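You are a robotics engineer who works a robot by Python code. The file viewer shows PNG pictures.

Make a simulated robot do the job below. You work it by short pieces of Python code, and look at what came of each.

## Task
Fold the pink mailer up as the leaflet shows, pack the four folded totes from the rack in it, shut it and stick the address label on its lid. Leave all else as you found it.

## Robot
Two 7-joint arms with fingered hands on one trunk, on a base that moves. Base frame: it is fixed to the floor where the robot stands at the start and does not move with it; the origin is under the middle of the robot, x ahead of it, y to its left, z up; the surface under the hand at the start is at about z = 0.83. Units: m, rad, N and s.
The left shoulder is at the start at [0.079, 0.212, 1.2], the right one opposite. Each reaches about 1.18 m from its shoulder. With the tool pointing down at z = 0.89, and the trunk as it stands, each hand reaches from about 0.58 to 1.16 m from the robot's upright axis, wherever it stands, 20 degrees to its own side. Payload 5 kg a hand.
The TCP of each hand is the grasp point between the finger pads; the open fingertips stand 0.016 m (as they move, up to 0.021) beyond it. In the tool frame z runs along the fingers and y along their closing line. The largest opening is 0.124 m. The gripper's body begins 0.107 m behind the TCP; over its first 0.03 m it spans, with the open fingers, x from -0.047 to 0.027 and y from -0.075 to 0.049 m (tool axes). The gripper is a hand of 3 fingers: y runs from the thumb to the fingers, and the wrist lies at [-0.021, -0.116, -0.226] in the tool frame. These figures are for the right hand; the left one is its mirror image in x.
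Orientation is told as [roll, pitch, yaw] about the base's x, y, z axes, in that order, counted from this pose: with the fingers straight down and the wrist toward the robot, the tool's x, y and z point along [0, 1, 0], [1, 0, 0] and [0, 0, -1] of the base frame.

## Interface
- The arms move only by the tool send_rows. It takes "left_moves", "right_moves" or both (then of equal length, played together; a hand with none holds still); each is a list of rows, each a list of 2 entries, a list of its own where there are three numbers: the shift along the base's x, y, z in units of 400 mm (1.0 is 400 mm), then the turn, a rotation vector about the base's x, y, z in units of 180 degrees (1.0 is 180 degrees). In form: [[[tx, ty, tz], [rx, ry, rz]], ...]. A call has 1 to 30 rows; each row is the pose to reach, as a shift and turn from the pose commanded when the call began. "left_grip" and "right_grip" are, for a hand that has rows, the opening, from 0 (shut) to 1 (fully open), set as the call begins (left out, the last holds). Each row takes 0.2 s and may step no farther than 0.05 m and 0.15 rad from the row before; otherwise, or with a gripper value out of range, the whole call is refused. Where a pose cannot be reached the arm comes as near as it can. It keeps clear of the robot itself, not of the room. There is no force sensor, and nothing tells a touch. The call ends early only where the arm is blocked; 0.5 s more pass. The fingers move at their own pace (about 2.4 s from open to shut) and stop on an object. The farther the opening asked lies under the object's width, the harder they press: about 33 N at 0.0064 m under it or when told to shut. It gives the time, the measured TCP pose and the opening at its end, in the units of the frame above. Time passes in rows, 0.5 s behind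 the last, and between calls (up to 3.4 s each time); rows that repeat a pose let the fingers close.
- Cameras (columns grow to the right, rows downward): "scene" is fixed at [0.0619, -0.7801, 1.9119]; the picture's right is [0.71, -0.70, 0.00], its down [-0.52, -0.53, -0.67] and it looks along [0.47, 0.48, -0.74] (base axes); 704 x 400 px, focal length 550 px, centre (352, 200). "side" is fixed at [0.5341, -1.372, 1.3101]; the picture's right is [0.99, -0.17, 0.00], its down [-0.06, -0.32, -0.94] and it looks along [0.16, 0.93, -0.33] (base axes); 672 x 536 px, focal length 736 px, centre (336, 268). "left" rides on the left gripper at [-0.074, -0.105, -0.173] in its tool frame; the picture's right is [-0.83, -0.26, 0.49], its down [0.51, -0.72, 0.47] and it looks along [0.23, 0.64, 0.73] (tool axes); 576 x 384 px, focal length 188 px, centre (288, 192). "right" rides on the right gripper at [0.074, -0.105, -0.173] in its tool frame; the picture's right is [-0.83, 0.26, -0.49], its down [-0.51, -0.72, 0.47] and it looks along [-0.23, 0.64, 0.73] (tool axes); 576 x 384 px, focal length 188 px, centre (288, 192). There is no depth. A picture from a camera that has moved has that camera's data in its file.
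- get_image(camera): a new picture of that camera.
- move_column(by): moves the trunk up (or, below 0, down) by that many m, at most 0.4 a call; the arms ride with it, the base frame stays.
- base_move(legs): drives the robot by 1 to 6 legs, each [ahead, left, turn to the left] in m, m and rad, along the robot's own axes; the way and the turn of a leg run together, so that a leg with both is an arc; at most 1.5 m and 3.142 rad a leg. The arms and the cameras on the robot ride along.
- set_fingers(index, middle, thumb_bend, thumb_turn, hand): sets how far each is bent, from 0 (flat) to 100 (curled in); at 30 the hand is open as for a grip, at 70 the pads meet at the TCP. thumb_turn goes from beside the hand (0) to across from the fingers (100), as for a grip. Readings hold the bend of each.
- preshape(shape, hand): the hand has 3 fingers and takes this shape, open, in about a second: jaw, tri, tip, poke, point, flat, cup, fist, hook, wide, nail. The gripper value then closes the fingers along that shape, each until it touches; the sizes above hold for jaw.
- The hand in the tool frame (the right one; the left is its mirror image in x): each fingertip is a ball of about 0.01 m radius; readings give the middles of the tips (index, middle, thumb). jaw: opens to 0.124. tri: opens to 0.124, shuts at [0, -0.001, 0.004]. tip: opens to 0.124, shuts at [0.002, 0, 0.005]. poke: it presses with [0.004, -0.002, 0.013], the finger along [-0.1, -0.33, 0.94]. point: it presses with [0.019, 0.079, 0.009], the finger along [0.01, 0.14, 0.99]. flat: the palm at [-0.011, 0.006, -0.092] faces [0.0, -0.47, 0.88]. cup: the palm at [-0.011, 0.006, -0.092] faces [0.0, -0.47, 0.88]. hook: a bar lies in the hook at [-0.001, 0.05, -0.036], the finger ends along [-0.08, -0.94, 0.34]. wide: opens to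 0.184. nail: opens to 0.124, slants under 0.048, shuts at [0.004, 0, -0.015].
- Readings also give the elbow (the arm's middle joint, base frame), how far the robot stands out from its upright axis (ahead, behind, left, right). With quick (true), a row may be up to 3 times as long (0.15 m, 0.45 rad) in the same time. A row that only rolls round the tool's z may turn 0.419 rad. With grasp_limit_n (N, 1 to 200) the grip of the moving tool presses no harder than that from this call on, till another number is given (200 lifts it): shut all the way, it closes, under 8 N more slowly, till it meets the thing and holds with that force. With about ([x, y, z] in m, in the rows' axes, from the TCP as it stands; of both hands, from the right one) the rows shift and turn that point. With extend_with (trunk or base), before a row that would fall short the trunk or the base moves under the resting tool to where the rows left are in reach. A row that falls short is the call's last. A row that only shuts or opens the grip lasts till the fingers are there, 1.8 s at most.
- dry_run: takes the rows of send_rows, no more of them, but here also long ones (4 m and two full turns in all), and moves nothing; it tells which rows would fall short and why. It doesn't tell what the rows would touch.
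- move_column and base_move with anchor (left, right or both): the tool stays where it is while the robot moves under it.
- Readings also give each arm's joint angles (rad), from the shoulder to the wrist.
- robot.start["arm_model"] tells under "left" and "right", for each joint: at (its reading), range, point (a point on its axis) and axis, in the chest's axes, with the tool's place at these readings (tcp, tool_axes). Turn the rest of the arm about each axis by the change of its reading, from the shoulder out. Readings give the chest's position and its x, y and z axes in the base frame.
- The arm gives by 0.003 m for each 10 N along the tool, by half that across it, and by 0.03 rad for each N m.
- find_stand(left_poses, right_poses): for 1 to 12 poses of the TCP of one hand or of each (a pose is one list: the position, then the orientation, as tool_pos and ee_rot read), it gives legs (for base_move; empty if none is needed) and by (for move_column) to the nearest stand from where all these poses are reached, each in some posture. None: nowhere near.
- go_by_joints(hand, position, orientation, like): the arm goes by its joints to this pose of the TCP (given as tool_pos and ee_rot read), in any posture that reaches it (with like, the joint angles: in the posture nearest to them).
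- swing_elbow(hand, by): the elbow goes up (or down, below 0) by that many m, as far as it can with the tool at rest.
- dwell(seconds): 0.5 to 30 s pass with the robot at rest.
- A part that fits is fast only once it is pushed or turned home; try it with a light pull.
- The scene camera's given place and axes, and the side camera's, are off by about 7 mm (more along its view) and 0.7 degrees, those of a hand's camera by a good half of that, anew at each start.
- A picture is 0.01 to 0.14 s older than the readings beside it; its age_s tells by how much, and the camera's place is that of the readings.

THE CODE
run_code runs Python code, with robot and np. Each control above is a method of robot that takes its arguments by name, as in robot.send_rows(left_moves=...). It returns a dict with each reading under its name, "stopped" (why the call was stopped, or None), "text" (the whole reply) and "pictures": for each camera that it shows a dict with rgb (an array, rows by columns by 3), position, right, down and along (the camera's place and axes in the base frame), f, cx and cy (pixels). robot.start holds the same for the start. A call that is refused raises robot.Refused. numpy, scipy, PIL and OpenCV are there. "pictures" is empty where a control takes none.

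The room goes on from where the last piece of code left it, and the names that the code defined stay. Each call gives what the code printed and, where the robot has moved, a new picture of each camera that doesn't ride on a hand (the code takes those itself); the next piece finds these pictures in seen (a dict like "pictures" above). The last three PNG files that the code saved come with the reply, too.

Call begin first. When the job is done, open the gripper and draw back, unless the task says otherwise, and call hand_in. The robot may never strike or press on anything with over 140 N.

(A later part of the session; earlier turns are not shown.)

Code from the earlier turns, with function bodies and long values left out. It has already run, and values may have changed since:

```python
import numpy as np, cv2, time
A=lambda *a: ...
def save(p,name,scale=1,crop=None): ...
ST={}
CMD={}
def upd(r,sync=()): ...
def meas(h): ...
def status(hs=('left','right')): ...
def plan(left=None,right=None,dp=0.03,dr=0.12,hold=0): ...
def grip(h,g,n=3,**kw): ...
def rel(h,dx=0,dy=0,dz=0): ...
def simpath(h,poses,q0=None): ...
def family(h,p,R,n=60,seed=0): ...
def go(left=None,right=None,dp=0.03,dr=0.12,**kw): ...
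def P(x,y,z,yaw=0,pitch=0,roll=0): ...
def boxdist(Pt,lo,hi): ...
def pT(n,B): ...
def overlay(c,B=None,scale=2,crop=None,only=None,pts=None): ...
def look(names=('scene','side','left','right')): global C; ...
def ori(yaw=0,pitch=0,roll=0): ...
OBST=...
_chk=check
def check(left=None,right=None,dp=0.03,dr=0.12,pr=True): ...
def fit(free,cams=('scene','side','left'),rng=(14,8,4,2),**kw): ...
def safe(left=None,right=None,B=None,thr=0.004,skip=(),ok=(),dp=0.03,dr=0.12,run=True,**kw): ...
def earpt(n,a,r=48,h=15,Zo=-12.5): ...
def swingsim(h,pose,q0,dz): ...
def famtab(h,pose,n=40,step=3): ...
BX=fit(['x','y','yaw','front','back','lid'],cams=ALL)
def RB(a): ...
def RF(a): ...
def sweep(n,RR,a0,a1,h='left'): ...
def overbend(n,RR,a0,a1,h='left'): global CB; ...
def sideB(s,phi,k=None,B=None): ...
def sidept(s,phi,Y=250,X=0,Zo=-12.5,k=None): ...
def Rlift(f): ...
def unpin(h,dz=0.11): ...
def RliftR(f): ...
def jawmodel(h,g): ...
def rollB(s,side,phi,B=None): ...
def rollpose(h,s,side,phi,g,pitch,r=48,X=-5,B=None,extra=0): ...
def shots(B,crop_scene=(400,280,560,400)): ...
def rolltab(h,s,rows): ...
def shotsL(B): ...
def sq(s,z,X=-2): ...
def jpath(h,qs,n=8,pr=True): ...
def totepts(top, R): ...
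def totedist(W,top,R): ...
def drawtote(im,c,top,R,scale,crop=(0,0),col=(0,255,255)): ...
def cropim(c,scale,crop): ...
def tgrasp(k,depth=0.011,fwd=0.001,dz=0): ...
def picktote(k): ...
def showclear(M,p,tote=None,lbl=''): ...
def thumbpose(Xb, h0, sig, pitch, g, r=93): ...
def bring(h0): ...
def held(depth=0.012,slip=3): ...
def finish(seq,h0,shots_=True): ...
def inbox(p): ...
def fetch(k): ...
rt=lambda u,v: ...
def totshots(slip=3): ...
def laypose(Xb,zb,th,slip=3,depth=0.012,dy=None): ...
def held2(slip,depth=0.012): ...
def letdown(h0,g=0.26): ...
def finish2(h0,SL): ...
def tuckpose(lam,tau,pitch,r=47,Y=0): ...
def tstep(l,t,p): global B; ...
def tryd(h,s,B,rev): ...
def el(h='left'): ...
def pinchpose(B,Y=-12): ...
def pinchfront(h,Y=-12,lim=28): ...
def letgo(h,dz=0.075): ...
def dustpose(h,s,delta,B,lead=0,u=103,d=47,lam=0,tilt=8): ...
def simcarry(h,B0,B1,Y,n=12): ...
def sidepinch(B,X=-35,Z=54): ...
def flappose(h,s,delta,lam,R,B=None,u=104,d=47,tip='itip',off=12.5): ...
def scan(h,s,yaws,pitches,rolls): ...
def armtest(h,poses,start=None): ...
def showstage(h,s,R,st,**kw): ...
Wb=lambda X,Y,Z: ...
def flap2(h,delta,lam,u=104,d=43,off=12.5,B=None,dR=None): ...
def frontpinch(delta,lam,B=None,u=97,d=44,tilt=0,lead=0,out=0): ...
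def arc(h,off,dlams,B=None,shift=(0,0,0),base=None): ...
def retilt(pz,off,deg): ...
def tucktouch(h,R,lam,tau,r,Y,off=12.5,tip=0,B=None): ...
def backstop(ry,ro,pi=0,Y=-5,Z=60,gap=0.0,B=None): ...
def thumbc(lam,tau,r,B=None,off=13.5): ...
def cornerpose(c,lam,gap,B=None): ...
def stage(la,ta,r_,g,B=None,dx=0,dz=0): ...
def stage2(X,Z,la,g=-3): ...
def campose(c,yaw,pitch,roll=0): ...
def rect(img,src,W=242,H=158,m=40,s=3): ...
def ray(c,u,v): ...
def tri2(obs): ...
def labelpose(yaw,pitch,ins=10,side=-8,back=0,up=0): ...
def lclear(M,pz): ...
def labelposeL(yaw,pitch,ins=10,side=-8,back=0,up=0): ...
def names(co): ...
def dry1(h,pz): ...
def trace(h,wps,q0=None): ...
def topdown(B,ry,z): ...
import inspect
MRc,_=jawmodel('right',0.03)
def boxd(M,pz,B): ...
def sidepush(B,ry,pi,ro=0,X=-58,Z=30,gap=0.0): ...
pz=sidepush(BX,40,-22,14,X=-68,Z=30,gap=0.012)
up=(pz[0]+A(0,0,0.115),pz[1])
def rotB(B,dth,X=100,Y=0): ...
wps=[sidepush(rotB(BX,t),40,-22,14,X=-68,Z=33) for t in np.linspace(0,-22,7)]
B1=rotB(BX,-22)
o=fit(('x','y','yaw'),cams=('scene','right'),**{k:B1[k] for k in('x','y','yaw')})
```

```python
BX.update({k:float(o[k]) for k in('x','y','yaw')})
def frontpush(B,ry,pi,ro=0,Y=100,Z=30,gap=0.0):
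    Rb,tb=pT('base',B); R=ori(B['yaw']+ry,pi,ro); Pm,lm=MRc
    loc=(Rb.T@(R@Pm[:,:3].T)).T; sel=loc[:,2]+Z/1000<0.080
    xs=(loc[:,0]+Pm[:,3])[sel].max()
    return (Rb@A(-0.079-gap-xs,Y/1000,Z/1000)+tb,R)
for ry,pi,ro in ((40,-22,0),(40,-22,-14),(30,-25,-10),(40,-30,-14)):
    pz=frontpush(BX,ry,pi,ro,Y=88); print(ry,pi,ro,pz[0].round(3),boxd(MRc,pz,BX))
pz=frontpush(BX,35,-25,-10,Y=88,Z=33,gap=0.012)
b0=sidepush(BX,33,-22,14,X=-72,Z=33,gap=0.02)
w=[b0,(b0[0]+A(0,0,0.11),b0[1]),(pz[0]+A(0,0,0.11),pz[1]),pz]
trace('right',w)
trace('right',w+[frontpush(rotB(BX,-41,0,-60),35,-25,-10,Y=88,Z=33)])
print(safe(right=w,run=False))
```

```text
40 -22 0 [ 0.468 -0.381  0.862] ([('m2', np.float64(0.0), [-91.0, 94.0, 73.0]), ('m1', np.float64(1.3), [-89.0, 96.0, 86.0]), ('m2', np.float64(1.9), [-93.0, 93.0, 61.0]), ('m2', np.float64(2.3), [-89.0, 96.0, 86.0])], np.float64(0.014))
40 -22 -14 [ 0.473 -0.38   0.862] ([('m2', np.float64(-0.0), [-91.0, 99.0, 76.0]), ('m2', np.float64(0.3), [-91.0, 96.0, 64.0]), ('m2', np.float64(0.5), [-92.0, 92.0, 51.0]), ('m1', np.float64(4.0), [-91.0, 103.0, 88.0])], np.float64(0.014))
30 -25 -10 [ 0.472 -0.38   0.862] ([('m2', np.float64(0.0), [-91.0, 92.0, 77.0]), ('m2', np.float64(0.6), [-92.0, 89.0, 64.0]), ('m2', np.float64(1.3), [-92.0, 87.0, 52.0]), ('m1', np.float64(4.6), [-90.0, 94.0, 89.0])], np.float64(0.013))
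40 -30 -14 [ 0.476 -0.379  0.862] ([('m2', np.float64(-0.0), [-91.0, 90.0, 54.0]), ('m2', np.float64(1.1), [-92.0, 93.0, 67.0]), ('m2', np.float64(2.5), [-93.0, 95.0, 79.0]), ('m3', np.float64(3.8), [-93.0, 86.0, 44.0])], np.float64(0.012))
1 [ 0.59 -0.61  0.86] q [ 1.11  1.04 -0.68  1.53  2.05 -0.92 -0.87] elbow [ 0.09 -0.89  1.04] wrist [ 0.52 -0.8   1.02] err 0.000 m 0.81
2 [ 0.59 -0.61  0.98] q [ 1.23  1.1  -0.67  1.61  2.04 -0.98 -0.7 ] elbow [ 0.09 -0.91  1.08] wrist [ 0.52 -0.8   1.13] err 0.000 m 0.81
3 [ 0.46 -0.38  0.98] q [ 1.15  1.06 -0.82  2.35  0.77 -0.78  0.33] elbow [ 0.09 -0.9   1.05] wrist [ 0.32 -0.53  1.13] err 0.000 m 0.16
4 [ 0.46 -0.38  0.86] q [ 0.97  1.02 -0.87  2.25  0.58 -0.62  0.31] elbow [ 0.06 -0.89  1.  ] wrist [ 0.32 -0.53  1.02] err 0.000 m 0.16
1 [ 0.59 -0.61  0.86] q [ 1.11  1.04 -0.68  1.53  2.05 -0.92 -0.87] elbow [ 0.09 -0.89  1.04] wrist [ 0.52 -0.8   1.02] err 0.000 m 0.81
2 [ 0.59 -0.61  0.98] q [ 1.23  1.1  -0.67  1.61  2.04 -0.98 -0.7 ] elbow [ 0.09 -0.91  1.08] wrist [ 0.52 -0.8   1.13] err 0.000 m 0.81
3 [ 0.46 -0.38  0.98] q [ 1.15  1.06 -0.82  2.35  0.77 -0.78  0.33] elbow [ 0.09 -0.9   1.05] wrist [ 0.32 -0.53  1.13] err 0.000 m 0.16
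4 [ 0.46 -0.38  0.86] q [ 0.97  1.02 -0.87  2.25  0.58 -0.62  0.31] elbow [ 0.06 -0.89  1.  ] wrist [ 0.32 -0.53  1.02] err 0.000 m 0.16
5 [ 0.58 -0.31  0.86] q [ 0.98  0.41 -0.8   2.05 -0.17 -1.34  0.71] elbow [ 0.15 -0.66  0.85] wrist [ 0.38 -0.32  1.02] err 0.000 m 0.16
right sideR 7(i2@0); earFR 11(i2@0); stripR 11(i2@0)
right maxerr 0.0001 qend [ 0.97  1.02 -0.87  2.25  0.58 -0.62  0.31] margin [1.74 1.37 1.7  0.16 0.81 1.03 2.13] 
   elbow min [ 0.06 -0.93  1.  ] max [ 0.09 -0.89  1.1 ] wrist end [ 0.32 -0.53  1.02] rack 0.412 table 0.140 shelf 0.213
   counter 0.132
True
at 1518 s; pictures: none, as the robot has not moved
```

```python
pz=frontpush(BX,35,-28,-10,Y=92,Z=33,gap=0.012)
w=[b0,(b0[0]+A(0,0,0.11),b0[1]),(pz[0]+A(0,0,0.11),pz[1]),pz]
r=safe(right=w,dp=0.025)
wps=[frontpush(rotB(BX,t,0,-65),35-t*0.5,-28,-10,Y=92,Z=33) for t in np.linspace(0,-21,7)]
r=go(right=wps,dp=0.01,dr=0.04)
look(); B1=rotB(BX,-21,0,-65); print(B1['x'],B1['y'],B1['yaw'])
o=fit(('x','y','yaw'),cams=('scene','side'),**{k:B1[k] for k in('x','y','yaw')}); status()
```

```text
right sideR 7(i2@0); earFR 11(i2@0); stripR 11(i2@0); front 12(m2@43)
0.6325561205652603 -0.4298517297706205 -4.871737720788655
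{'x': 0.6445, 'y': -0.4226, 'yaw': 1.4021} n 413 med 0.22
left p [ 0.2301 -0.4306  0.5508] rpy [-20.3  12.3 -20.1] err mm [-0.1  0.   0.1] deg [0. 0. 0.] gap 0.0168 bend [64.0, 64.0, 65.0, 100.0]
    q [0.264, 0.066, -0.621, 1.906, 0.094, -1.178, 0.394] elbow [-0.1616, -0.0567, 0.7589]
right p [ 0.5259 -0.3305  0.8659] rpy [ -9.7 -27.6  40.7] err mm [-0.6 -2.   0.9] deg [-0.1  0.5  0.3] gap 0.0048 bend [69.0, 69.0, 68.0, 100.0]
    q [0.941, 0.74, -0.775, 2.159, 0.344, -0.826, 0.407] elbow [0.0966, -0.7963, 0.914]
at 1526 s; pictures: scene, side
```

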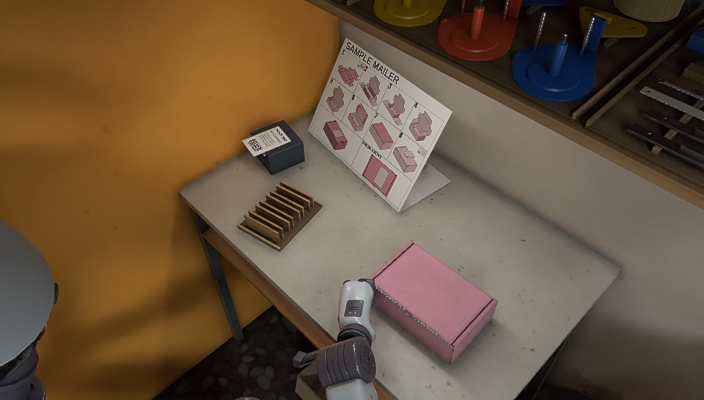

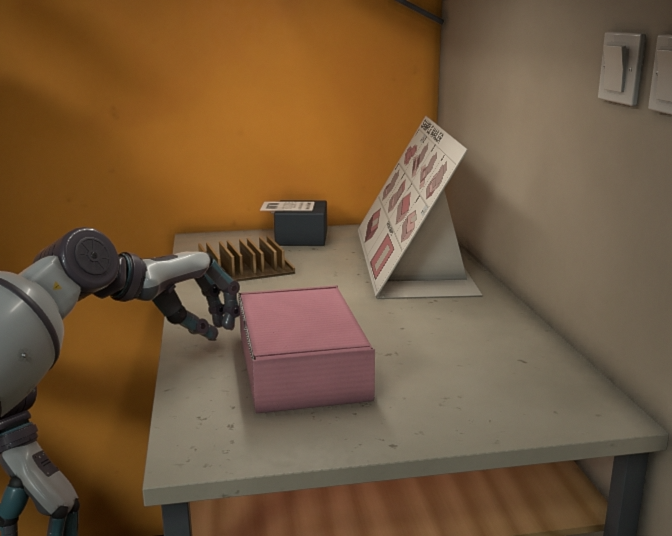

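```python
BX.update({k:float(o[k]) for k in('x','y','yaw')})
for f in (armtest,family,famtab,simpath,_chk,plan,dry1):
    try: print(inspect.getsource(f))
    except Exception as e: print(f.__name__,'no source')
print(OBST)
```

```text
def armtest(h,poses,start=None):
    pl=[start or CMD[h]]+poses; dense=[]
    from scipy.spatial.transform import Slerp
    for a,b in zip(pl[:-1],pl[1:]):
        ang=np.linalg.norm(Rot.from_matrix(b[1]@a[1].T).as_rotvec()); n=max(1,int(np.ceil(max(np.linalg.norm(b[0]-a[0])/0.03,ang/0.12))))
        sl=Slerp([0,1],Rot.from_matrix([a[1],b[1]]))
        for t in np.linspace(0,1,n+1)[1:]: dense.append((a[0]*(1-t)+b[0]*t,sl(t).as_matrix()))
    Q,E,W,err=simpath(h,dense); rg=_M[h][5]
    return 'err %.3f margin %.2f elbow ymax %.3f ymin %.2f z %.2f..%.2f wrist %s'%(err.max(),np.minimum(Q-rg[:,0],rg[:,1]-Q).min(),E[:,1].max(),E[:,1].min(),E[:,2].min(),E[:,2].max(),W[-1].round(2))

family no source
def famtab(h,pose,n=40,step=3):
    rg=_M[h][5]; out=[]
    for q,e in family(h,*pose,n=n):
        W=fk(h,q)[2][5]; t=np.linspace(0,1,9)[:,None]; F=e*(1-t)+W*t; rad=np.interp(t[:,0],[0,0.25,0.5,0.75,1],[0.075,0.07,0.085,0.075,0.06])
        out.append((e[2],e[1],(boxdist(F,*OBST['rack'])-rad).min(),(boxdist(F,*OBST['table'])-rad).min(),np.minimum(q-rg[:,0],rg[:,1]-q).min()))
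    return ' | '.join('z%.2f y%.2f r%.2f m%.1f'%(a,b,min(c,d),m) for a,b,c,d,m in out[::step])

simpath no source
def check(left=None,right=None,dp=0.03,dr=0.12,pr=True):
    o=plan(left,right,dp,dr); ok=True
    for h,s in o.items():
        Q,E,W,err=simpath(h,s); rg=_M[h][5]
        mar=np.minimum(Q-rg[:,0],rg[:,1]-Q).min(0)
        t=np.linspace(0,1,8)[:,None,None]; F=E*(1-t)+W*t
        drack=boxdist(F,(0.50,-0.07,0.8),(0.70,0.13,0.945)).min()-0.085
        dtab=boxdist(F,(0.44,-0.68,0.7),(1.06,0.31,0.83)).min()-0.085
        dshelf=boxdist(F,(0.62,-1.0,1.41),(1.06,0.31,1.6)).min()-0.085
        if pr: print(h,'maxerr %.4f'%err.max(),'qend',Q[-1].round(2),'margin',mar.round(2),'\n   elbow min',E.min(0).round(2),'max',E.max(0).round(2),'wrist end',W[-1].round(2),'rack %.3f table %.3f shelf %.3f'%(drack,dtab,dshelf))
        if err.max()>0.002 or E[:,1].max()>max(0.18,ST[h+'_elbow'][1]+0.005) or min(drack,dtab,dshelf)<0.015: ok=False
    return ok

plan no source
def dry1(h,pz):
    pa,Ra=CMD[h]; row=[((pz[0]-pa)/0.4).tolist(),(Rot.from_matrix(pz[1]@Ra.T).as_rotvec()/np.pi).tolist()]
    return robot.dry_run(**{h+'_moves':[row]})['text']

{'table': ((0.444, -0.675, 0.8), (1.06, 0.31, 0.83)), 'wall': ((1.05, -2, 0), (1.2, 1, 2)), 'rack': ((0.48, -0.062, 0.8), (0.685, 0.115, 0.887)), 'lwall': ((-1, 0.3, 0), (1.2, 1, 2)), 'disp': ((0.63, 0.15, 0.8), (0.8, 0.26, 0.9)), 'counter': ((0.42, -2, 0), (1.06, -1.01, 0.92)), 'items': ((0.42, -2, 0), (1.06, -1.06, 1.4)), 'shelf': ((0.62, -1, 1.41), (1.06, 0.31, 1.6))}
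at 1526 s; pictures: none, as the robot has not moved
```

```python
def placepose(B,pitch,off=20.3,X=-48,Y=-33,Z=100):
    Rb,tb=pT('base',B); return (Rb@A(X,Y,Z)/1000+tb,ori(B['yaw']+off,pitch,0))
for x,y,yw in ((0.6445,-0.42,1.4),(0.62,-0.42,-15),(0.62,-0.42,-25),(0.60,-0.42,-25),(0.65,-0.35,-25),(0.62,-0.35,-15),(0.60,-0.38,-35)):
    B=dict(BX,x=x,y=y,yaw=yw)
    for pi in (-65,-75):
        pz=placepose(B,pi); W=pz[0]+pz[1]@A(0.021,-0.116,-0.226)
        print(x,y,yw,pi,'W',W.round(2),famtab('left',pz))
print('grasp',famtab('left',labelpose(9,-65,10,-12)))
print(labelpose(9,-65,10,-12)[0])
```

```text
0.6445 -0.42 1.4 -65 W [ 0.35 -0.53  0.92] z0.80 y-0.24 r0.07 m0.1 | z0.81 y-0.18 r0.07 m0.2 | z0.81 y-0.26 r0.07 m0.0 | z0.81 y-0.26 r0.07 m0.0 | z0.81 y-0.26 r0.07 m0.0 | z0.82 y-0.16 r0.07 m0.3 | z0.82 y-0.15 r0.07 m0.3 | z0.83 y-0.13 r0.07 m0.3 | z0.85 y-0.12 r0.07 m0.4 | z0.89 y-0.10 r0.07 m0.3 | z0.95 y-0.09 r0.07 m0.1 | z0.98 y-0.09 r0.07 m0.1 | z0.99 y-0.09 r0.07 m0.0
0.6445 -0.42 1.4 -75 W [ 0.36 -0.53  0.88] z0.80 y-0.22 r0.04 m0.1 | z0.80 y-0.18 r0.04 m0.2 | z0.80 y-0.26 r0.04 m0.0 | z0.80 y-0.26 r0.04 m0.0 | z0.80 y-0.26 r0.04 m0.0 | z0.80 y-0.17 r0.04 m0.3 | z0.82 y-0.15 r0.04 m0.3 | z0.83 y-0.13 r0.04 m0.3 | z0.84 y-0.12 r0.04 m0.4 | z0.89 y-0.10 r0.04 m0.3 | z0.93 y-0.09 r0.04 m0.2 | z0.95 y-0.09 r0.04 m0.1 | z0.98 y-0.10 r0.04 m0.0
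0.62 -0.42 -15 -65 W [ 0.31 -0.44  0.92] z0.77 y-0.14 r0.10 m0.3 | z0.78 y-0.21 r0.10 m0.2 | z0.79 y-0.08 r0.10 m0.4 | z0.79 y-0.26 r0.10 m0.0 | z0.79 y-0.26 r0.10 m0.0 | z0.79 y-0.26 r0.10 m0.0 | z0.79 y-0.26 r0.10 m0.0 | z0.80 y-0.06 r0.10 m0.5 | z0.81 y-0.05 r0.10 m0.5 | z0.87 y-0.01 r0.10 m0.5 | z0.90 y-0.00 r0.10 m0.4 | z0.92 y-0.00 r0.09 m0.4 | z1.04 y-0.02 r0.10 m0.1
0.62 -0.42 -15 -75 W [ 0.32 -0.44  0.88] z0.77 y-0.16 r0.08 m0.3 | z0.77 y-0.19 r0.08 m0.2 | z0.77 y-0.20 r0.08 m0.2 | z0.77 y-0.20 r0.08 m0.2 | z0.78 y-0.21 r0.08 m0.1 | z0.79 y-0.07 r0.08 m0.5 | z0.79 y-0.26 r0.08 m0.0 | z0.79 y-0.06 r0.08 m0.5 | z0.80 y-0.05 r0.08 m0.5 | z0.85 y-0.01 r0.08 m0.6 | z0.90 y-0.00 r0.08 m0.4 | z0.91 y-0.00 r0.08 m0.4 | z1.00 y-0.01 r0.07 m0.2
0.62 -0.42 -25 -65 W [ 0.31 -0.39  0.92] z0.76 y-0.14 r0.10 m0.3 | z0.77 y-0.18 r0.10 m0.2 | z0.78 y-0.06 r0.10 m0.5 | z0.78 y-0.04 r0.10 m0.5 | z0.79 y-0.25 r0.10 m0.0 | z0.79 y-0.26 r0.10 m0.0 | z0.79 y-0.26 r0.10 m0.0 | z0.79 y-0.26 r0.10 m0.0 | z0.79 y-0.02 r0.10 m0.6 | z0.85 y0.03 r0.10 m0.6 | z0.89 y0.05 r0.10 m0.6 | z0.92 y0.05 r0.10 m0.6 | z1.00 y0.05 r0.10 m0.4
0.62 -0.42 -25 -75 W [ 0.32 -0.39  0.88] z0.76 y-0.13 r0.08 m0.3 | z0.76 y-0.16 r0.08 m0.3 | z0.76 y-0.17 r0.08 m0.2 | z0.78 y-0.04 r0.08 m0.5 | z0.78 y-0.03 r0.08 m0.6 | z0.79 y-0.25 r0.08 m0.0 | z0.79 y-0.25 r0.08 m0.0 | z0.79 y-0.26 r0.08 m0.0 | z0.79 y-0.26 r0.08 m0.0 | z0.83 y0.02 r0.08 m0.7 | z0.88 y0.04 r0.08 m0.7 | z0.89 y0.05 r0.08 m0.7 | z0.95 y0.05 r0.08 m0.5
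0.6 -0.42 -25 -65 W [ 0.29 -0.39  0.92] z0.76 y-0.12 r0.12 m0.3 | z0.76 y-0.16 r0.12 m0.2 | z0.77 y-0.05 r0.12 m0.5 | z0.78 y-0.03 r0.12 m0.5 | z0.79 y-0.25 r0.12 m0.0 | z0.79 y-0.26 r0.12 m0.0 | z0.79 y-0.26 r0.12 m0.0 | z0.79 y-0.26 r0.12 m0.0 | z0.79 y-0.26 r0.12 m0.0 | z0.84 y0.03 r0.12 m0.6 | z0.89 y0.05 r0.11 m0.6 | z0.92 y0.05 r0.11 m0.6 | z1.00 y0.05 r0.11 m0.4
0.6 -0.42 -25 -75 W [ 0.3  -0.39  0.88] z0.76 y-0.11 r0.09 m0.4 | z0.76 y-0.15 r0.09 m0.3 | z0.76 y-0.16 r0.09 m0.2 | z0.77 y-0.04 r0.09 m0.5 | z0.78 y-0.02 r0.09 m0.6 | z0.79 y-0.25 r0.09 m0.0 | z0.79 y-0.26 r0.09 m0.0 | z0.79 y-0.26 r0.09 m0.0 | z0.79 y-0.26 r0.09 m0.0 | z0.83 y0.03 r0.09 m0.7 | z0.87 y0.05 r0.09 m0.7 | z0.88 y0.05 r0.09 m0.6 | z0.95 y0.05 r0.09 m0.4
0.65 -0.35 -25 -65 W [ 0.34 -0.32  0.92] z0.76 y-0.12 r0.08 m0.3 | z0.76 y-0.16 r0.08 m0.2 | z0.77 y-0.04 r0.08 m0.5 | z0.78 y-0.00 r0.08 m0.6 | z0.79 y-0.25 r0.08 m0.0 | z0.79 y-0.25 r0.08 m0.0 | z0.79 y-0.25 r0.08 m0.0 | z0.79 y-0.25 r0.08 m0.0 | z0.79 y0.01 r0.08 m0.6 | z0.84 y0.07 r0.08 m0.6 | z0.89 y0.10 r0.08 m0.6 | z0.93 y0.11 r0.08 m0.6 | z1.00 y0.12 r0.08 m0.5
0.65 -0.35 -25 -75 W [ 0.35 -0.32  0.88] z0.76 y-0.08 r0.05 m0.4 | z0.77 y-0.01 r0.05 m0.6 | z0.78 y-0.22 r0.05 m0.1 | z0.79 y-0.25 r0.05 m0.0 | z0.79 y-0.25 r0.05 m0.0 | z0.79 y-0.25 r0.05 m0.0 | z0.79 y-0.25 r0.05 m0.0 | z0.79 y-0.25 r0.05 m0.0 | z0.79 y-0.25 r0.05 m0.0 | z0.83 y0.07 r0.05 m0.7 | z0.88 y0.10 r0.05 m0.7 | z0.89 y0.10 r0.05 m0.7 | z0.95 y0.11 r0.05 m0.6
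0.62 -0.35 -15 -65 W [ 0.31 -0.37  0.92] z0.76 y-0.12 r0.10 m0.3 | z0.77 y-0.07 r0.10 m0.4 | z0.78 y-0.04 r0.10 m0.5 | z0.78 y-0.02 r0.10 m0.6 | z0.79 y-0.26 r0.10 m0.0 | z0.79 y-0.26 r0.10 m0.0 | z0.79 y-0.26 r0.10 m0.0 | z0.79 y-0.26 r0.10 m0.0 | z0.80 y0.01 r0.10 m0.6 | z0.86 y0.05 r0.10 m0.6 | z0.90 y0.07 r0.10 m0.5 | z0.93 y0.07 r0.10 m0.4 | z1.03 y0.06 r0.10 m0.2
0.62 -0.35 -15 -75 W [ 0.32 -0.37  0.88] z0.76 y-0.11 r0.08 m0.4 | z0.76 y-0.07 r0.08 m0.5 | z0.76 y-0.17 r0.08 m0.2 | z0.76 y-0.17 r0.08 m0.2 | z0.77 y-0.18 r0.08 m0.2 | z0.78 y-0.02 r0.08 m0.6 | z0.79 y-0.25 r0.08 m0.0 | z0.79 y-0.25 r0.08 m0.0 | z0.80 y0.01 r0.08 m0.6 | z0.85 y0.05 r0.08 m0.7 | z0.89 y0.06 r0.08 m0.5 | z0.91 y0.06 r0.08 m0.4 | z0.99 y0.06 r0.08 m0.2
0.6 -0.38 -35 -65 W [ 0.3  -0.29  0.92] z0.75 y-0.10 r0.11 m0.4 | z0.76 y-0.12 r0.11 m0.3 | z0.76 y-0.03 r0.11 m0.5 | z0.76 y-0.01 r0.11 m0.5 | z0.77 y-0.19 r0.11 m0.2 | z0.77 y-0.19 r0.11 m0.2 | z0.77 y-0.20 r0.11 m0.1 | z0.77 y0.02 r0.11 m0.5 | z0.79 y-0.25 r0.11 m0.0 | z0.81 y0.08 r0.11 m0.5 | z0.87 y0.12 r0.11 m0.5 | z0.93 y0.14 r0.11 m0.5 | z0.96 y0.14 r0.11 m0.5
0.6 -0.38 -35 -75 W [ 0.31 -0.3   0.88] z0.75 y-0.09 r0.08 m0.4 | z0.76 y-0.03 r0.08 m0.5 | z0.76 y-0.01 r0.08 m0.6 | z0.76 y-0.17 r0.08 m0.2 | z0.76 y-0.17 r0.08 m0.2 | z0.76 y-0.17 r0.08 m0.2 | z0.77 y-0.18 r0.08 m0.2 | z0.77 y-0.19 r0.08 m0.2 | z0.77 y-0.20 r0.08 m0.2 | z0.80 y0.07 r0.08 m0.6 | z0.86 y0.12 r0.08 m0.6 | z0.87 y0.12 r0.08 m0.6 | z0.93 y0.14 r0.08 m0.6
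grasp z0.77 y-0.01 r0.02 m0.5 | z0.78 y0.09 r0.02 m0.7 | z0.79 y0.09 r0.02 m0.7 | z0.79 y0.11 r0.02 m0.8 | z0.79 y0.11 r0.02 m0.8 | z0.80 y0.13 r0.02 m0.8 | z0.80 y0.14 r0.02 m0.8 | z0.81 y0.15 r0.02 m0.8 | z0.82 y-0.16 r0.02 m0.2 | z0.98 y0.33 r0.02 m0.8 | z1.02 y0.35 r0.02 m0.8 | z1.08 y0.37 r0.02 m0.7 | z1.11 y0.37 r0.02 m0.6
[0.6536 0.2148 0.9042]
at 1526 s; pictures: none, as the robot has not moved
```

```python
def backpull(B,ry,pi,ro=0,Y=-100,Z=30,gap=0.0):
    Rb,tb=pT('base',B); R=ori(B['yaw']+ry,pi,ro); Pm,lm=MRc
    loc=(Rb.T@(R@Pm[:,:3].T)).T; sel=loc[:,2]+Z/1000<0.080
    xs=(loc[:,0]-Pm[:,3])[sel].min()
    return (Rb@A(0.079+gap-xs,Y/1000,Z/1000)+tb,R)
for ry,pi,ro in ((80,-5,-12),(80,-5,12),(90,-10,-15),(70,0,-15),(60,5,-20)):
    pz=backpull(BX,ry,pi,ro,Y=-100,Z=35); print(ry,pi,ro,pz[0].round(3),boxd(MRc,pz,BX))
```

```text
80 -5 -12 [ 0.754 -0.52   0.867] ([('i1', np.float64(3.2), [95.0, -62.0, 77.0]), ('i2', np.float64(4.2), [95.0, -62.0, 77.0]), ('t2', np.float64(5.0), [96.0, -125.0, 66.0]), ('i1', np.float64(5.6), [92.0, -65.0, 89.0])], np.float64(0.022))
80 -5 12 [ 0.743 -0.52   0.867] ([('itip', np.float64(-0.0), [89.0, -87.0, 33.0]), ('i3', np.float64(2.6), [92.0, -81.0, 42.0]), ('ttip', np.float64(3.5), [93.0, -112.0, 31.0]), ('i2', np.float64(3.6), [95.0, -74.0, 50.0])], np.float64(0.02))
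90 -10 -15 [ 0.76  -0.52   0.867] ([('i1', np.float64(0.3), [92.0, -68.0, 79.0]), ('i2', np.float64(1.3), [92.0, -68.0, 79.0]), ('i2', np.float64(4.2), [95.0, -71.0, 69.0]), ('i1', np.float64(4.7), [88.0, -73.0, 91.0])], np.float64(0.021))
70 0 -15 [ 0.761 -0.52   0.867] ([('t2', np.float64(1.7), [92.0, -125.0, 80.0]), ('t1', np.float64(4.4), [87.0, -130.0, 91.0]), ('t2', np.float64(5.2), [97.0, -120.0, 68.0]), ('t2', np.float64(7.4), [87.0, -130.0, 91.0])], np.float64(0.02))
60 5 -20 [ 0.76  -0.52   0.867] ([('t2', np.float64(-4.8), [86.0, -116.0, 81.0]), ('t2', np.float64(0.0), [92.0, -113.0, 69.0]), ('t1', np.float64(0.7), [79.0, -118.0, 93.0]), ('t2', np.float64(3.7), [79.0, -118.0, 93.0])], np.float64(0.019))
at 1526 s; pictures: none, as the robot has not moved
```

```python
f=lambda B,gap=0,ry=85:backpull(B,ry,-3,16,Y=-112,Z=35,gap=gap)
pz=f(BX,0.012); print(boxd(MRc,f(BX),BX))
b0=rel('right',-0.015,-0.003,0)
w=[b0,(b0[0]+A(0,0,0.11),b0[1]),(pz[0]+A(0,0,0.11),pz[1]),pz]
wps=[f(rotB(BX,t,0,130),0,85-t*0.3) for t in np.linspace(0,-22,7)]
trace('right',w+[wps[-1]])
print(safe(right=w,run=False)); print(check(right=w+wps))
```

```text
([('itip', np.float64(0.0), [89.0, -100.0, 34.0]), ('i3', np.float64(2.5), [92.0, -93.0, 41.0]), ('i2', np.float64(3.6), [95.0, -86.0, 49.0]), ('i2', np.float64(6.2), [97.0, -82.0, 60.0])], np.float64(0.019))
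1 [ 0.51 -0.33  0.86] q [ 0.91  0.75 -0.77  2.19  0.31 -0.83  0.42] elbow [ 0.09 -0.8   0.91] wrist [ 0.34 -0.45  1.01] err 0.000 m 0.32
2 [ 0.51 -0.33  0.98] q [ 1.08  0.76 -0.72  2.29  0.47 -1.02  0.44] elbow [ 0.14 -0.81  0.95] wrist [ 0.34 -0.45  1.12] err 0.000 m 0.22
3 [ 0.76 -0.53  0.98] q [ 1.98  0.22 -0.99  0.09  1.7  -1.82 -1.48] elbow [ 0.39 -0.57  1.22] wrist [ 0.82 -0.66  1.19] err 0.017 m 0.06
4 [ 0.76 -0.53  0.87] q [ 1.86  0.22 -0.91  0.09  1.62 -1.73 -1.56] elbow [ 0.38 -0.57  1.16] wrist [ 0.81 -0.66  1.08] err 0.029 m 0.06
5 [ 0.65 -0.55  0.87] q [ 1.82  0.27 -0.75  0.06  1.53 -1.76 -1.42] elbow [ 0.37 -0.6   1.15] wrist [ 0.79 -0.72  1.04] err 0.081 m 0.03
right front 9(m2@0)
right maxerr 0.0288 qend [ 1.86  0.22 -0.91  0.09  1.62 -1.73 -1.56] margin [0.99 0.62 1.57 0.06 1.07 0.18 1.44] 
   elbow min [ 0.09 -0.84  0.91] max [ 0.39 -0.57  1.22] wrist end [ 0.81 -0.66  1.08] rack 0.335 table 0.120 shelf 0.127
   counter 0.236
False
right maxerr 0.0813 qend [ 1.82  0.27 -0.68  0.06  1.46 -1.76 -1.42] margin [0.99 0.62 1.57 0.03 1.07 0.18 1.44] 
   elbow min [ 0.09 -0.84  0.91] max [ 0.39 -0.57  1.22] wrist end [ 0.79 -0.72  1.04] rack 0.335 table 0.120 shelf 0.127
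   counter 0.236
False
at 1526 s; pictures: none, as the robot has not moved
```

```python
f=lambda B,gap=0,ry=45:sidepush(B,ry,-22,14,X=-76,Z=33,gap=gap)
pz=f(BX,0.012); print(boxd(MRc,f(BX),BX))
w=[b0,(b0[0]+A(0,0,0.11),b0[1]),(pz[0]+A(0,0,0.11),pz[1]),pz]
wps=[f(rotB(BX,t,135,0),0,45-t*0.5) for t in np.linspace(0,-22,8)]
print(check(right=w+wps))
r=safe(right=w,dp=0.025)
r=go(right=wps,dp=0.01,dr=0.04)
look(); B1=rotB(BX,-22,135,0); print(B1['x'],B1['y'],B1['yaw'])
o=fit(('x','y','yaw'),cams=('scene','right'),**{k:B1[k] for k in('x','y','yaw')}); status()
```

```text
([('i2', np.float64(0.0), [-66.0, -131.0, 55.0]), ('i2', np.float64(1.3), [-65.0, -132.0, 66.0]), ('i2', np.float64(2.6), [-63.0, -134.0, 77.0]), ('i3', np.float64(3.4), [-70.0, -133.0, 45.0])], np.float64(0.017))
right maxerr 0.0001 qend [ 1.03  1.11 -0.79  1.96  1.42 -0.52 -0.06] margin [1.8  1.15 1.77 0.22 0.9  0.98 2.26] 
   elbow min [ 0.06 -0.91  0.91] max [ 0.14 -0.8   1.07] wrist end [ 0.42 -0.66  1.02] rack 0.335 table 0.105 shelf 0.221
   counter 0.152
True
right front 9(m2@0); sideR 11(i2@42); stripR 12(i2@41)
0.6531375642653965 -0.3717714897544139 -20.59787126995402
{'x': 0.6507, 'y': -0.3692, 'yaw': -16.7035} n 396 med 0.26
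left p [ 0.2306 -0.4305  0.5504] rpy [-20.3  12.3 -20.1] err mm [ 0.4  0.1 -0.3] deg [0. 0. 0.] gap 0.0168 bend [64.0, 64.0, 65.0, 100.0]
    q [0.264, 0.068, -0.621, 1.906, 0.094, -1.178, 0.394] elbow [-0.1633, -0.0571, 0.7593]
right p [ 0.5308 -0.4867  0.865 ] rpy [ 14.2 -21.8  35.6] err mm [ 1.7 -0.8  0. ] deg [-0.   0.3  0.2] gap 0.0044 bend [67.0, 69.0, 68.0, 100.0]
    q [0.998, 1.089, -0.742, 1.953, 1.428, -0.55, -0.087] elbow [0.0566, -0.9045, 1.0345]
at 1535 s; pictures: scene, side
```

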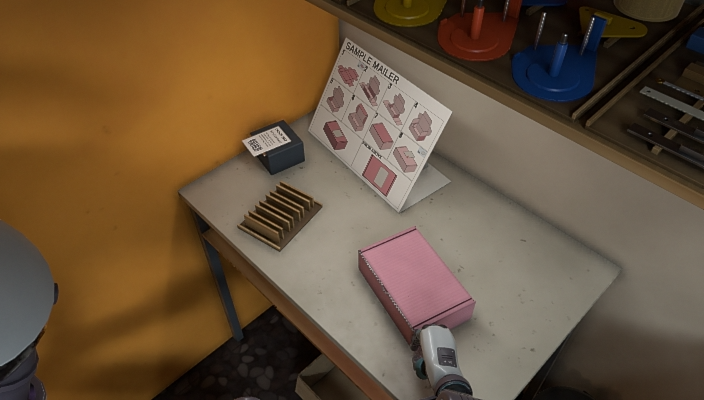

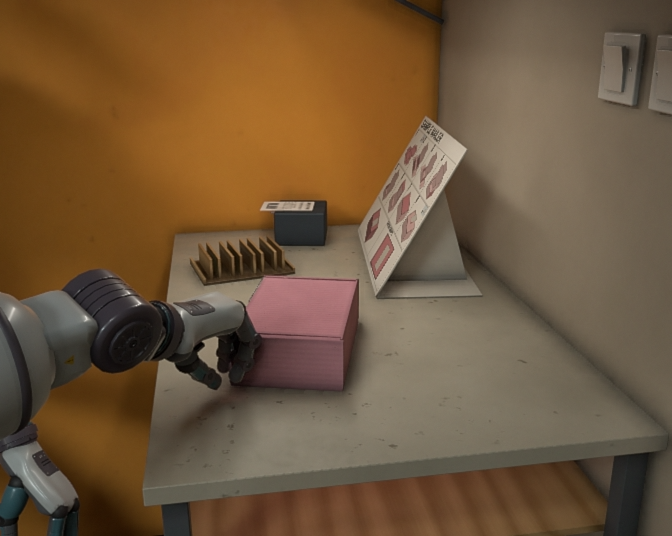

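```python
BX.update({k:float(o[k]) for k in('x','y','yaw')})
b0=rel('right',-0.008,-0.025,0)
REST_R=P(0.52,-0.73,1.08,30,-10,0)
r=safe(right=[b0,(b0[0]+A(0,-0.03,0.12),b0[1]),REST_R],dp=0.03)
grip('right',0.15)
look(); o=fit(('x','y','yaw'),cams=('scene','side'),rng=(6,4,2)); BX.update({k:float(o[k]) for k in('x','y','yaw')}); status()
w=[P(0.26,-0.46,0.66,-20,12,-20),P(0.29,-0.48,0.80,-15,5,-15),P(0.32,-0.46,0.92,-10,-3,-6),P(0.36,-0.42,0.98,-5,-5,0)]
trace('left',w); print(safe(left=w,run=False))
```

```text
right sideR 4(i2@0); stripR 8(i2@0); earFR 8(i2@0); front 9(i2@0)
{'x': 0.6507, 'y': -0.3709, 'yaw': -16.446} n 448 med 0.46
left p [ 0.2306 -0.4305  0.5505] rpy [-20.3  12.3 -20.1] err mm [ 0.4  0.1 -0.2] deg [0. 0. 0.] gap 0.0168 bend [64.0, 64.0, 65.0, 100.0]
    q [0.264, 0.068, -0.621, 1.906, 0.094, -1.178, 0.394] elbow [-0.1638, -0.0561, 0.7607]
right p [ 0.5195 -0.7302  1.0791] rpy [ 0.2 -9.7 30.3] err mm [-0.5 -0.2 -0.9] deg [0.  0.4 0.3] gap 0.0184 bend [64.0, 64.0, 64.0, 100.0]
    q [1.199, 1.438, -0.531, 1.906, 1.649, -0.974, -0.143] elbow [-0.0113, -0.9654, 1.1917]
1 [ 0.26 -0.46  0.66] q [ 0.35 -0.02 -0.65  2.04  0.05 -1.44  0.43] elbow [-0.12 -0.1   0.75] wrist [ 0.23 -0.34  0.88] err 0.000 m 0.38
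2 [ 0.29 -0.48  0.8 ] q [ 0.47 -0.14 -0.74  2.2  -0.16 -1.67  0.48] elbow [-0.07 -0.16  0.76] wrist [ 0.22 -0.38  1.02] err 0.000 m 0.26
3 [ 0.32 -0.46  0.92] q [ 0.66 -0.22 -0.82  2.29 -0.38 -1.92  0.44] elbow [ 0.02 -0.2   0.78] wrist [ 0.2  -0.39  1.14] err 0.000 m 0.09
4 [ 0.36 -0.42  0.98] q [ 0.71 -0.37 -0.71  2.29 -0.6  -1.98  0.21] elbow [ 0.04 -0.26  0.81] wrist [ 0.23 -0.39  1.19] err 0.003 m 0.03
left all clear
left maxerr 0.0027 qend [ 0.71 -0.37 -0.71  2.29 -0.6  -1.98  0.21] margin [1.43 0.03 1.75 0.22 2.26 0.03 2.53] 
   elbow min [-0.15 -0.26  0.75] max [ 0.04 -0.07  0.81] wrist end [ 0.23 -0.39  1.19] rack 0.302 table 0.135 shelf 0.365
False
at 1539 s; pictures: scene, side
```

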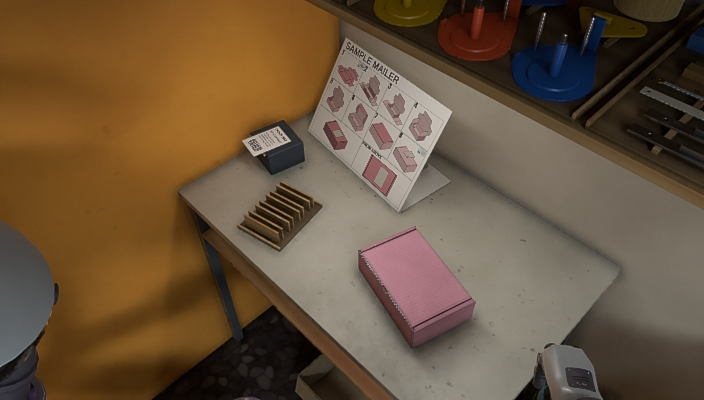

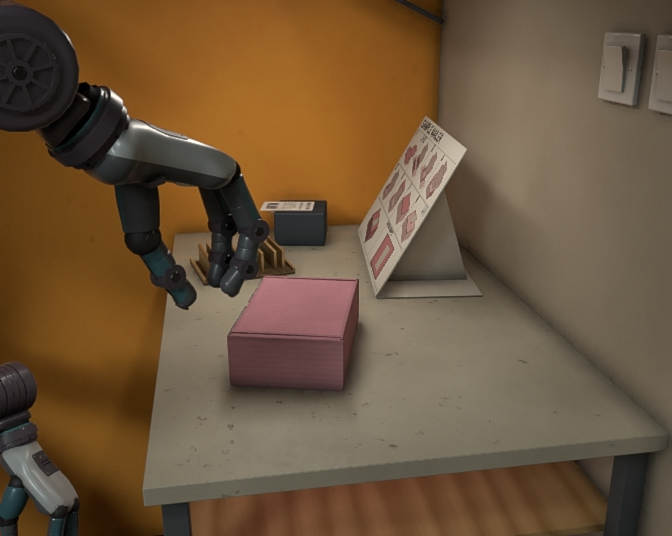

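```python
w=[P(0.28,-0.46,0.66,-20,6,-18),P(0.34,-0.47,0.80,-15,-8,-12),P(0.40,-0.46,0.92,-10,-24,-5),P(0.52,-0.42,1.02,-5,-45,0),P(0.60,-0.35,1.02,0,-62,0)]
trace('left',w); print(safe(left=w,run=False))
w2=[P(0.62,-0.20,1.02,3,-65,0),P(0.62,-0.05,1.02,6,-65,0),P(0.62,0.10,1.02,9,-65,0),P(0.61,0.207,1.0,9,-65,0),labelpose(9,-65,10,-12,0.04,0.012)]
trace('left',w+w2)
```

```text
1 [ 0.28 -0.46  0.66] q [ 0.35 -0.01 -0.66  2.04  0.01 -1.33  0.4 ] elbow [-0.12 -0.09  0.75] wrist [ 0.22 -0.34  0.88] err 0.000 m 0.40
2 [ 0.34 -0.47  0.8 ] q [ 0.46 -0.09 -0.73  2.19 -0.23 -1.43  0.42] elbow [-0.07 -0.14  0.76] wrist [ 0.22 -0.37  1.  ] err 0.000 m 0.31
3 [ 0.4  -0.46  0.92] q [ 0.59 -0.15 -0.79  2.25 -0.5  -1.43  0.42] elbow [-0.01 -0.16  0.77] wrist [ 0.21 -0.39  1.08] err 0.000 m 0.25
4 [ 0.52 -0.42  1.02] q [ 0.76 -0.12 -0.72  2.16 -0.67 -1.2   0.49] elbow [ 0.07 -0.15  0.78] wrist [ 0.28 -0.38  1.1 ] err 0.000 m 0.25
5 [ 0.6  -0.35  1.02] q [ 0.75 -0.   -0.62  2.04 -0.9  -0.83  0.78] elbow [ 0.07 -0.09  0.78] wrist [ 0.35 -0.33  1.02] err 0.000 m 0.25
left all clear
left maxerr 0.0000 qend [ 0.75 -0.   -0.62  2.04 -0.9  -0.83  0.78] margin [1.43 0.25 1.77 0.26 1.96 0.57 2.22] 
   elbow min [-0.16 -0.16  0.75] max [ 0.07 -0.06  0.78] wrist end [ 0.35 -0.33  1.02] rack 0.215 table 0.122 shelf 0.376
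True
1 [ 0.28 -0.46  0.66] q [ 0.35 -0.01 -0.66  2.04  0.01 -1.33  0.4 ] elbow [-0.12 -0.09  0.75] wrist [ 0.22 -0.34  0.88] err 0.000 m 0.40
2 [ 0.34 -0.47  0.8 ] q [ 0.46 -0.09 -0.73  2.19 -0.23 -1.43  0.42] elbow [-0.07 -0.14  0.76] wrist [ 0.22 -0.37  1.  ] err 0.000 m 0.31
3 [ 0.4  -0.46  0.92] q [ 0.59 -0.15 -0.79  2.25 -0.5  -1.43  0.42] elbow [-0.01 -0.16  0.77] wrist [ 0.21 -0.39  1.08] err 0.000 m 0.25
4 [ 0.52 -0.42  1.02] q [ 0.76 -0.12 -0.72  2.16 -0.67 -1.2   0.49] elbow [ 0.07 -0.15  0.78] wrist [ 0.28 -0.38  1.1 ] err 0.000 m 0.25
5 [ 0.6  -0.35  1.02] q [ 0.75 -0.   -0.62  2.04 -0.9  -0.83  0.78] elbow [ 0.07 -0.09  0.78] wrist [ 0.35 -0.33  1.02] err 0.000 m 0.25
6 [ 0.62 -0.2   1.02] q [ 0.71  0.21 -0.44  2.11 -0.78 -0.73  0.84] elbow [0.05 0.01 0.78] wrist [ 0.37 -0.19  1.01] err 0.000 m 0.25
7 [ 0.62 -0.05  1.02] q [ 0.64  0.42 -0.25  2.15 -0.62 -0.66  0.91] elbow [0.02 0.12 0.8 ] wrist [ 0.37 -0.06  1.01] err 0.000 m 0.25
8 [0.62 0.1  1.02] q [ 0.55  0.6  -0.04  2.09 -0.5  -0.54  1.01] elbow [-0.02  0.2   0.84] wrist [0.37 0.08 1.01] err 0.000 m 0.25
9 [0.61 0.21 1.  ] q [ 0.44  0.68  0.13  1.98 -0.45 -0.35  1.1 ] elbow [-0.06  0.24  0.86] wrist [0.36 0.19 0.99] err 0.000 m 0.25
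10 [0.61 0.22 0.92] q [ 0.43  0.52  0.19  1.84 -0.58 -0.14  1.09] elbow [-0.07  0.17  0.82] wrist [0.36 0.2  0.91] err 0.000 m 0.25
at 1539 s; pictures: none, as the robot has not moved
```

```python
r=safe(left=w[:3],dp=0.03); print(r['stopped']); status()
r=safe(left=w[3:],dp=0.03); print(r['stopped']); status()
look(); save(C['left'],'s3',1.5)
```

```text
left all clear
None
left p [ 0.3993 -0.4597  0.9207] rpy [ -5.1 -24.1 -10. ] err mm [-0.7  0.3  0.7] deg [-0.1 -0.  -0.1] gap 0.0168 bend [64.0, 64.0, 65.0, 100.0]
    q [0.808, 0.045, -0.946, 2.25, -0.391, -1.564, 0.709] elbow [0.0857, -0.0756, 0.783]
right p [ 0.5197 -0.7304  1.0782] rpy [ 0.2 -9.7 30.3] err mm [-0.3 -0.4 -1.8] deg [0.  0.4 0.3] gap 0.0184 bend [64.0, 64.0, 64.0, 100.0]
    q [1.199, 1.436, -0.532, 1.906, 1.648, -0.972, -0.143] elbow [-0.0113, -0.9654, 1.1917]
left all clear
None
left p [ 0.6006 -0.3495  1.0195] rpy [  0.3 -62.3  -0.3] err mm [ 0.6  0.5 -0.5] deg [ 0.2 -0.3 -0. ] gap 0.0168 bend [64.0, 64.0, 65.0, 100.0]
    q [0.949, 0.229, -0.855, 2.035, -0.874, -1.079, 1.037] elbow [0.1477, 0.0132, 0.8206]
right p [ 0.5195 -0.7306  1.0784] rpy [ 0.2 -9.7 30.3] err mm [-0.5 -0.6 -1.6] deg [0.  0.4 0.3] gap 0.0184 bend [64.0, 64.0, 64.0, 100.0]
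    q [1.199, 1.436, -0.531, 1.906, 1.648, -0.974, -0.143] elbow [-0.0113, -0.9654, 1.1917]
at 1546 s; pictures: scene, side, s3.png
```

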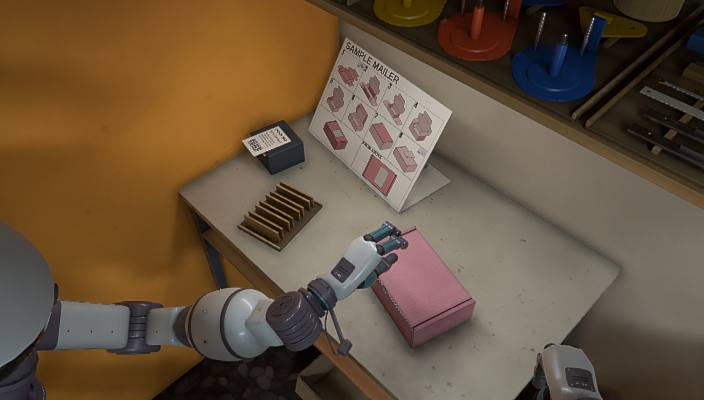

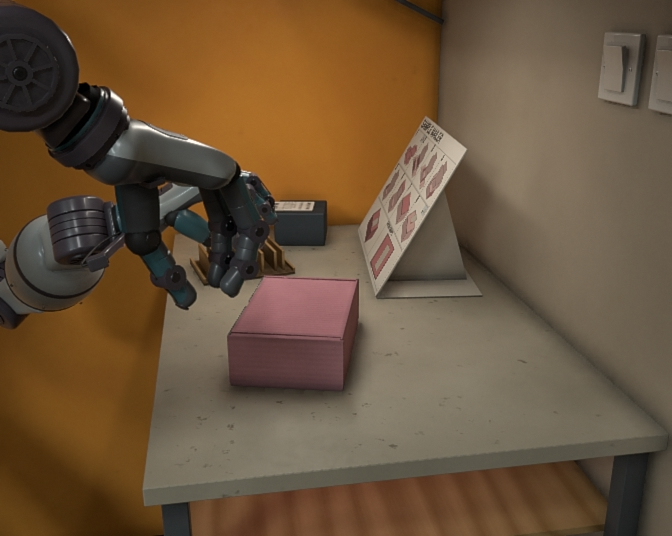

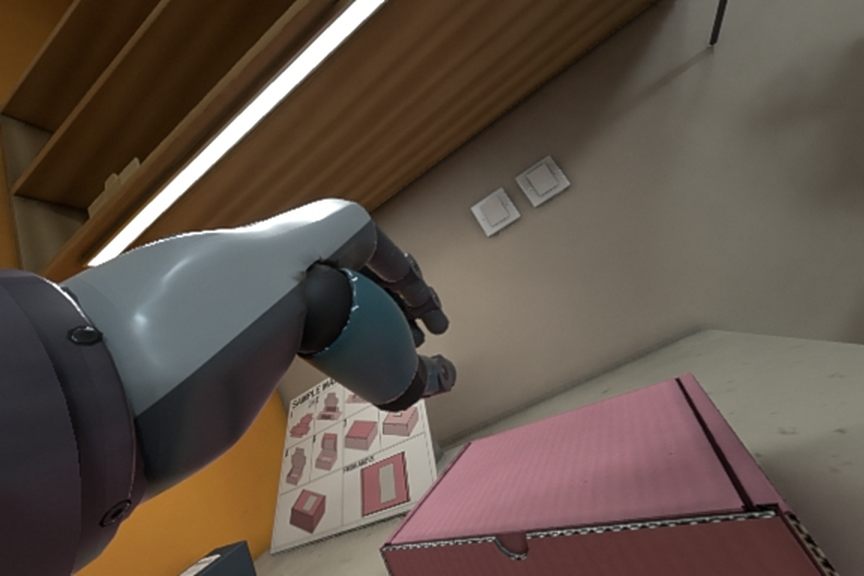

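```python
def swing(h,by):
    r=robot.swing_elbow(hand=h,by=by); upd(r); print(r['stopped'],'elbow',np.round(ST[h+'_elbow'],3),'tcp err',((meas(h)[0]-CMD[h][0])*1000).round(1)); return r
r=swing('left',-0.03); print(r['text'][:300])
trace('left',w2[:1])
```

```text
None elbow [ 0.108 -0.031  0.792] tcp err [1.2 1.  0.3]
clock: 1546.6
left_tool_pos: [0.6012, -0.349, 1.0203]
left_ee_rot: [0.004, -1.084, -0.003]
left_finger_gap: 0.0168
left_shape: jaw
left_bend: [64.0, 64.0, 65.0, 100.0]
left_fingertips: [[-0.0081, 0.0185, 0.0047], [0.0147, 0.0193, 0.0049], [-0.0002, -0.02, 0.0042]]
left_joint angles: [0.845, 0.124, -
1 [ 0.62 -0.2   1.02] q [ 0.79  0.34 -0.56  2.11 -0.82 -0.85  1.01] elbow [0.08 0.07 0.8 ] wrist [ 0.37 -0.19  1.01] err 0.000 m 0.41
at 1547 s; pictures: scene, side
```

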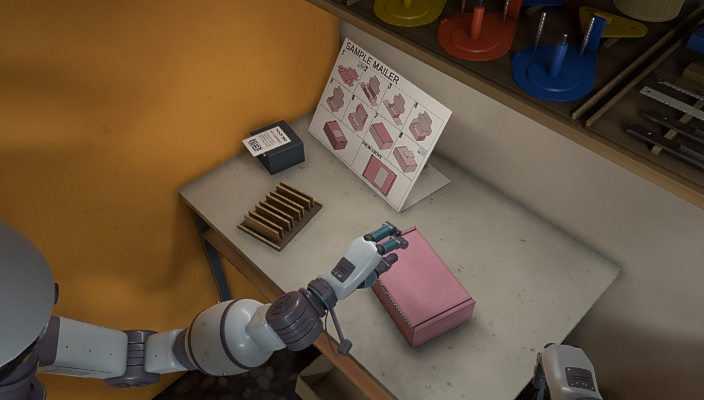

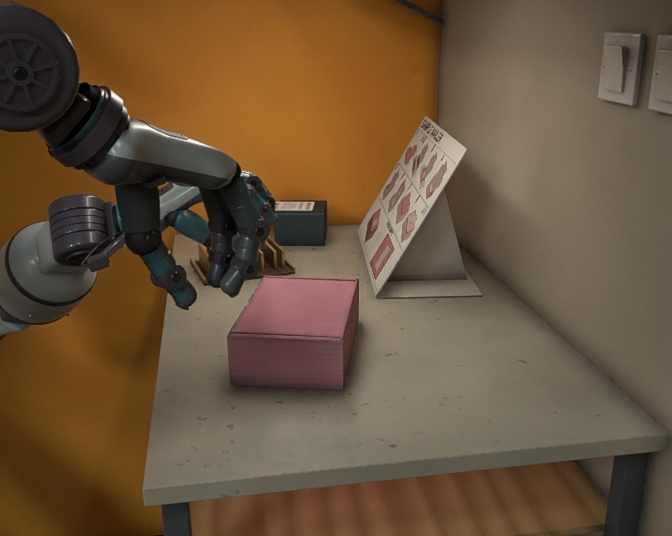

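```python
for wp in (P(0.62,-0.20,1.02,3,-65,0),P(0.62,-0.07,1.02,6,-65,0)):
    r=safe(left=[wp],dp=0.03); print(r['stopped'],np.round(ST['left_elbow'],3))
    r=swing('left',-0.04)
status()
look(); save(C['left'],'s3',2)
```

```text
left all clear
None [0.084 0.084 0.81 ]
None elbow [ 0.043 -0.008  0.772] tcp err [ 1.9 -3.1 -0.4]
left all clear
None [0.016 0.088 0.792]
None elbow [ 0.003 -0.009  0.764] tcp err [-0.5 -0.7  0.6]
left p [ 0.6195 -0.0707  1.0206] rpy [ -0.1 -65.    6.2] err mm [-0.5 -0.7  0.6] deg [-0.  -0.   0.2] gap 0.0168 bend [64.0, 64.0, 65.0, 100.0]
    q [0.597, 0.129, -0.098, 2.149, -0.438, -0.534, 0.482] elbow [0.0032, -0.0093, 0.7635]
right p [ 0.5197 -0.7308  1.0781] rpy [ 0.4 -9.7 30.1] err mm [-0.3 -0.8 -1.9] deg [0.2 0.4 0.2] gap 0.0184 bend [64.0, 64.0, 64.0, 100.0]
    q [1.199, 1.436, -0.531, 1.906, 1.648, -0.974, -0.143] elbow [-0.0102, -0.963, 1.1929]
at 1552 s; pictures: scene, side, s3.png
```

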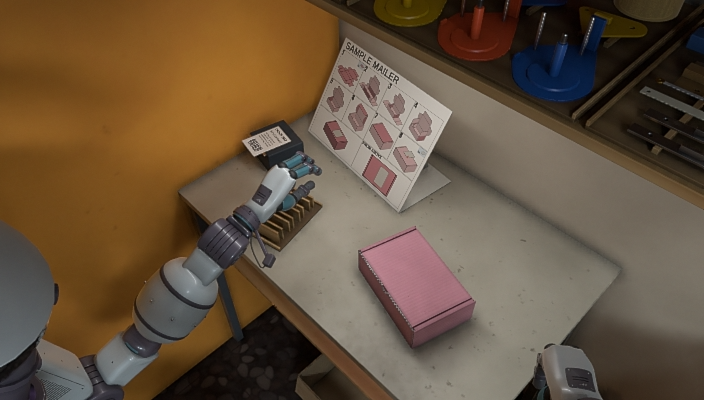

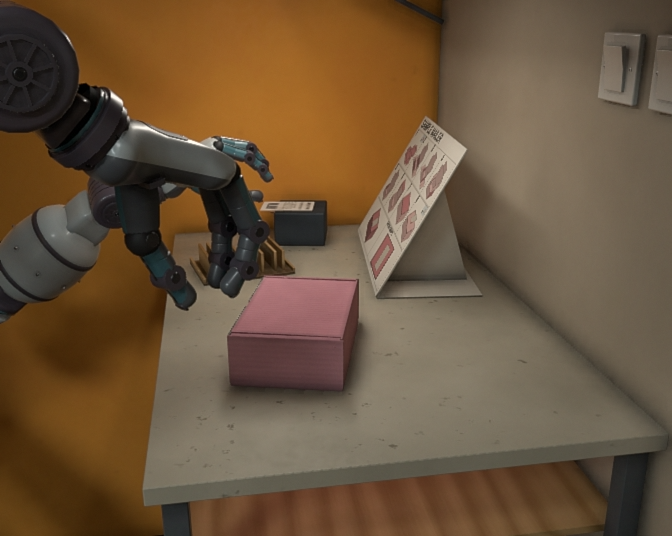

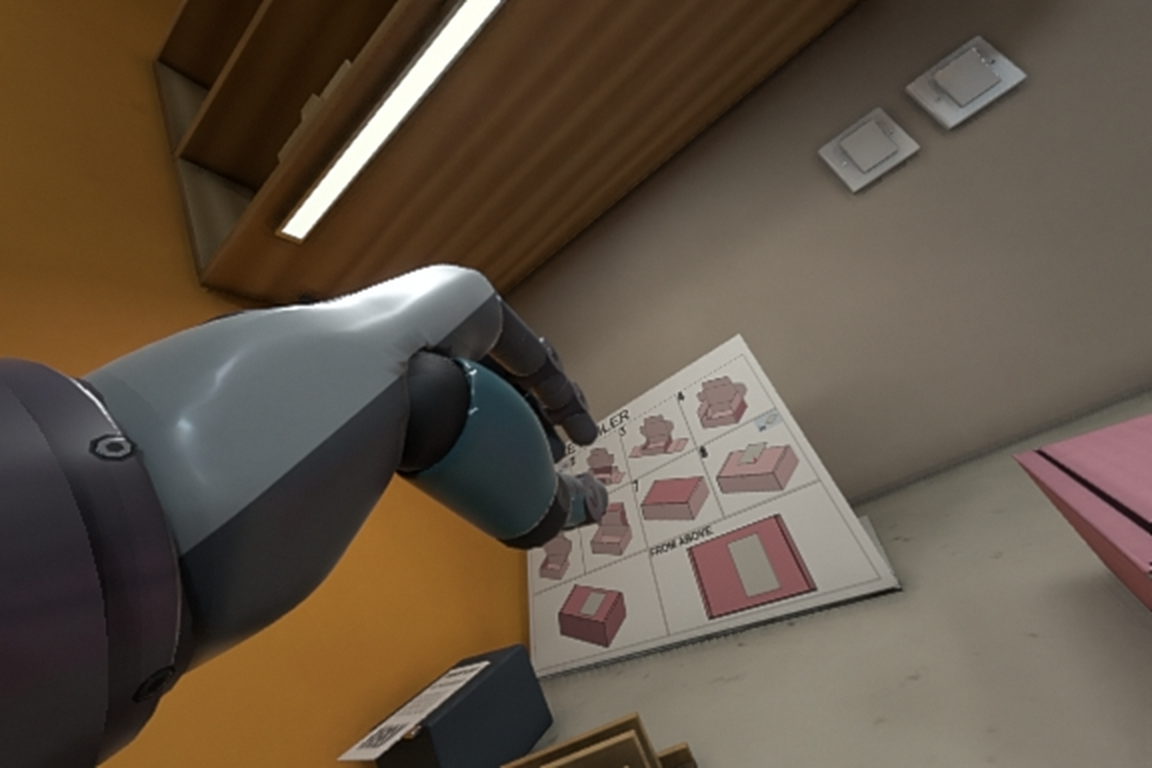

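```python
import cv2
from PIL import Image
im=C['left']['rgb']
big=cv2.resize(im[200:345,255:460],None,fx=7,fy=7,interpolation=cv2.INTER_CUBIC); Image.fromarray(big).save('s1.png')
CL5=dict(C)
```

```text
at 1552 s; pictures: s1.png
```

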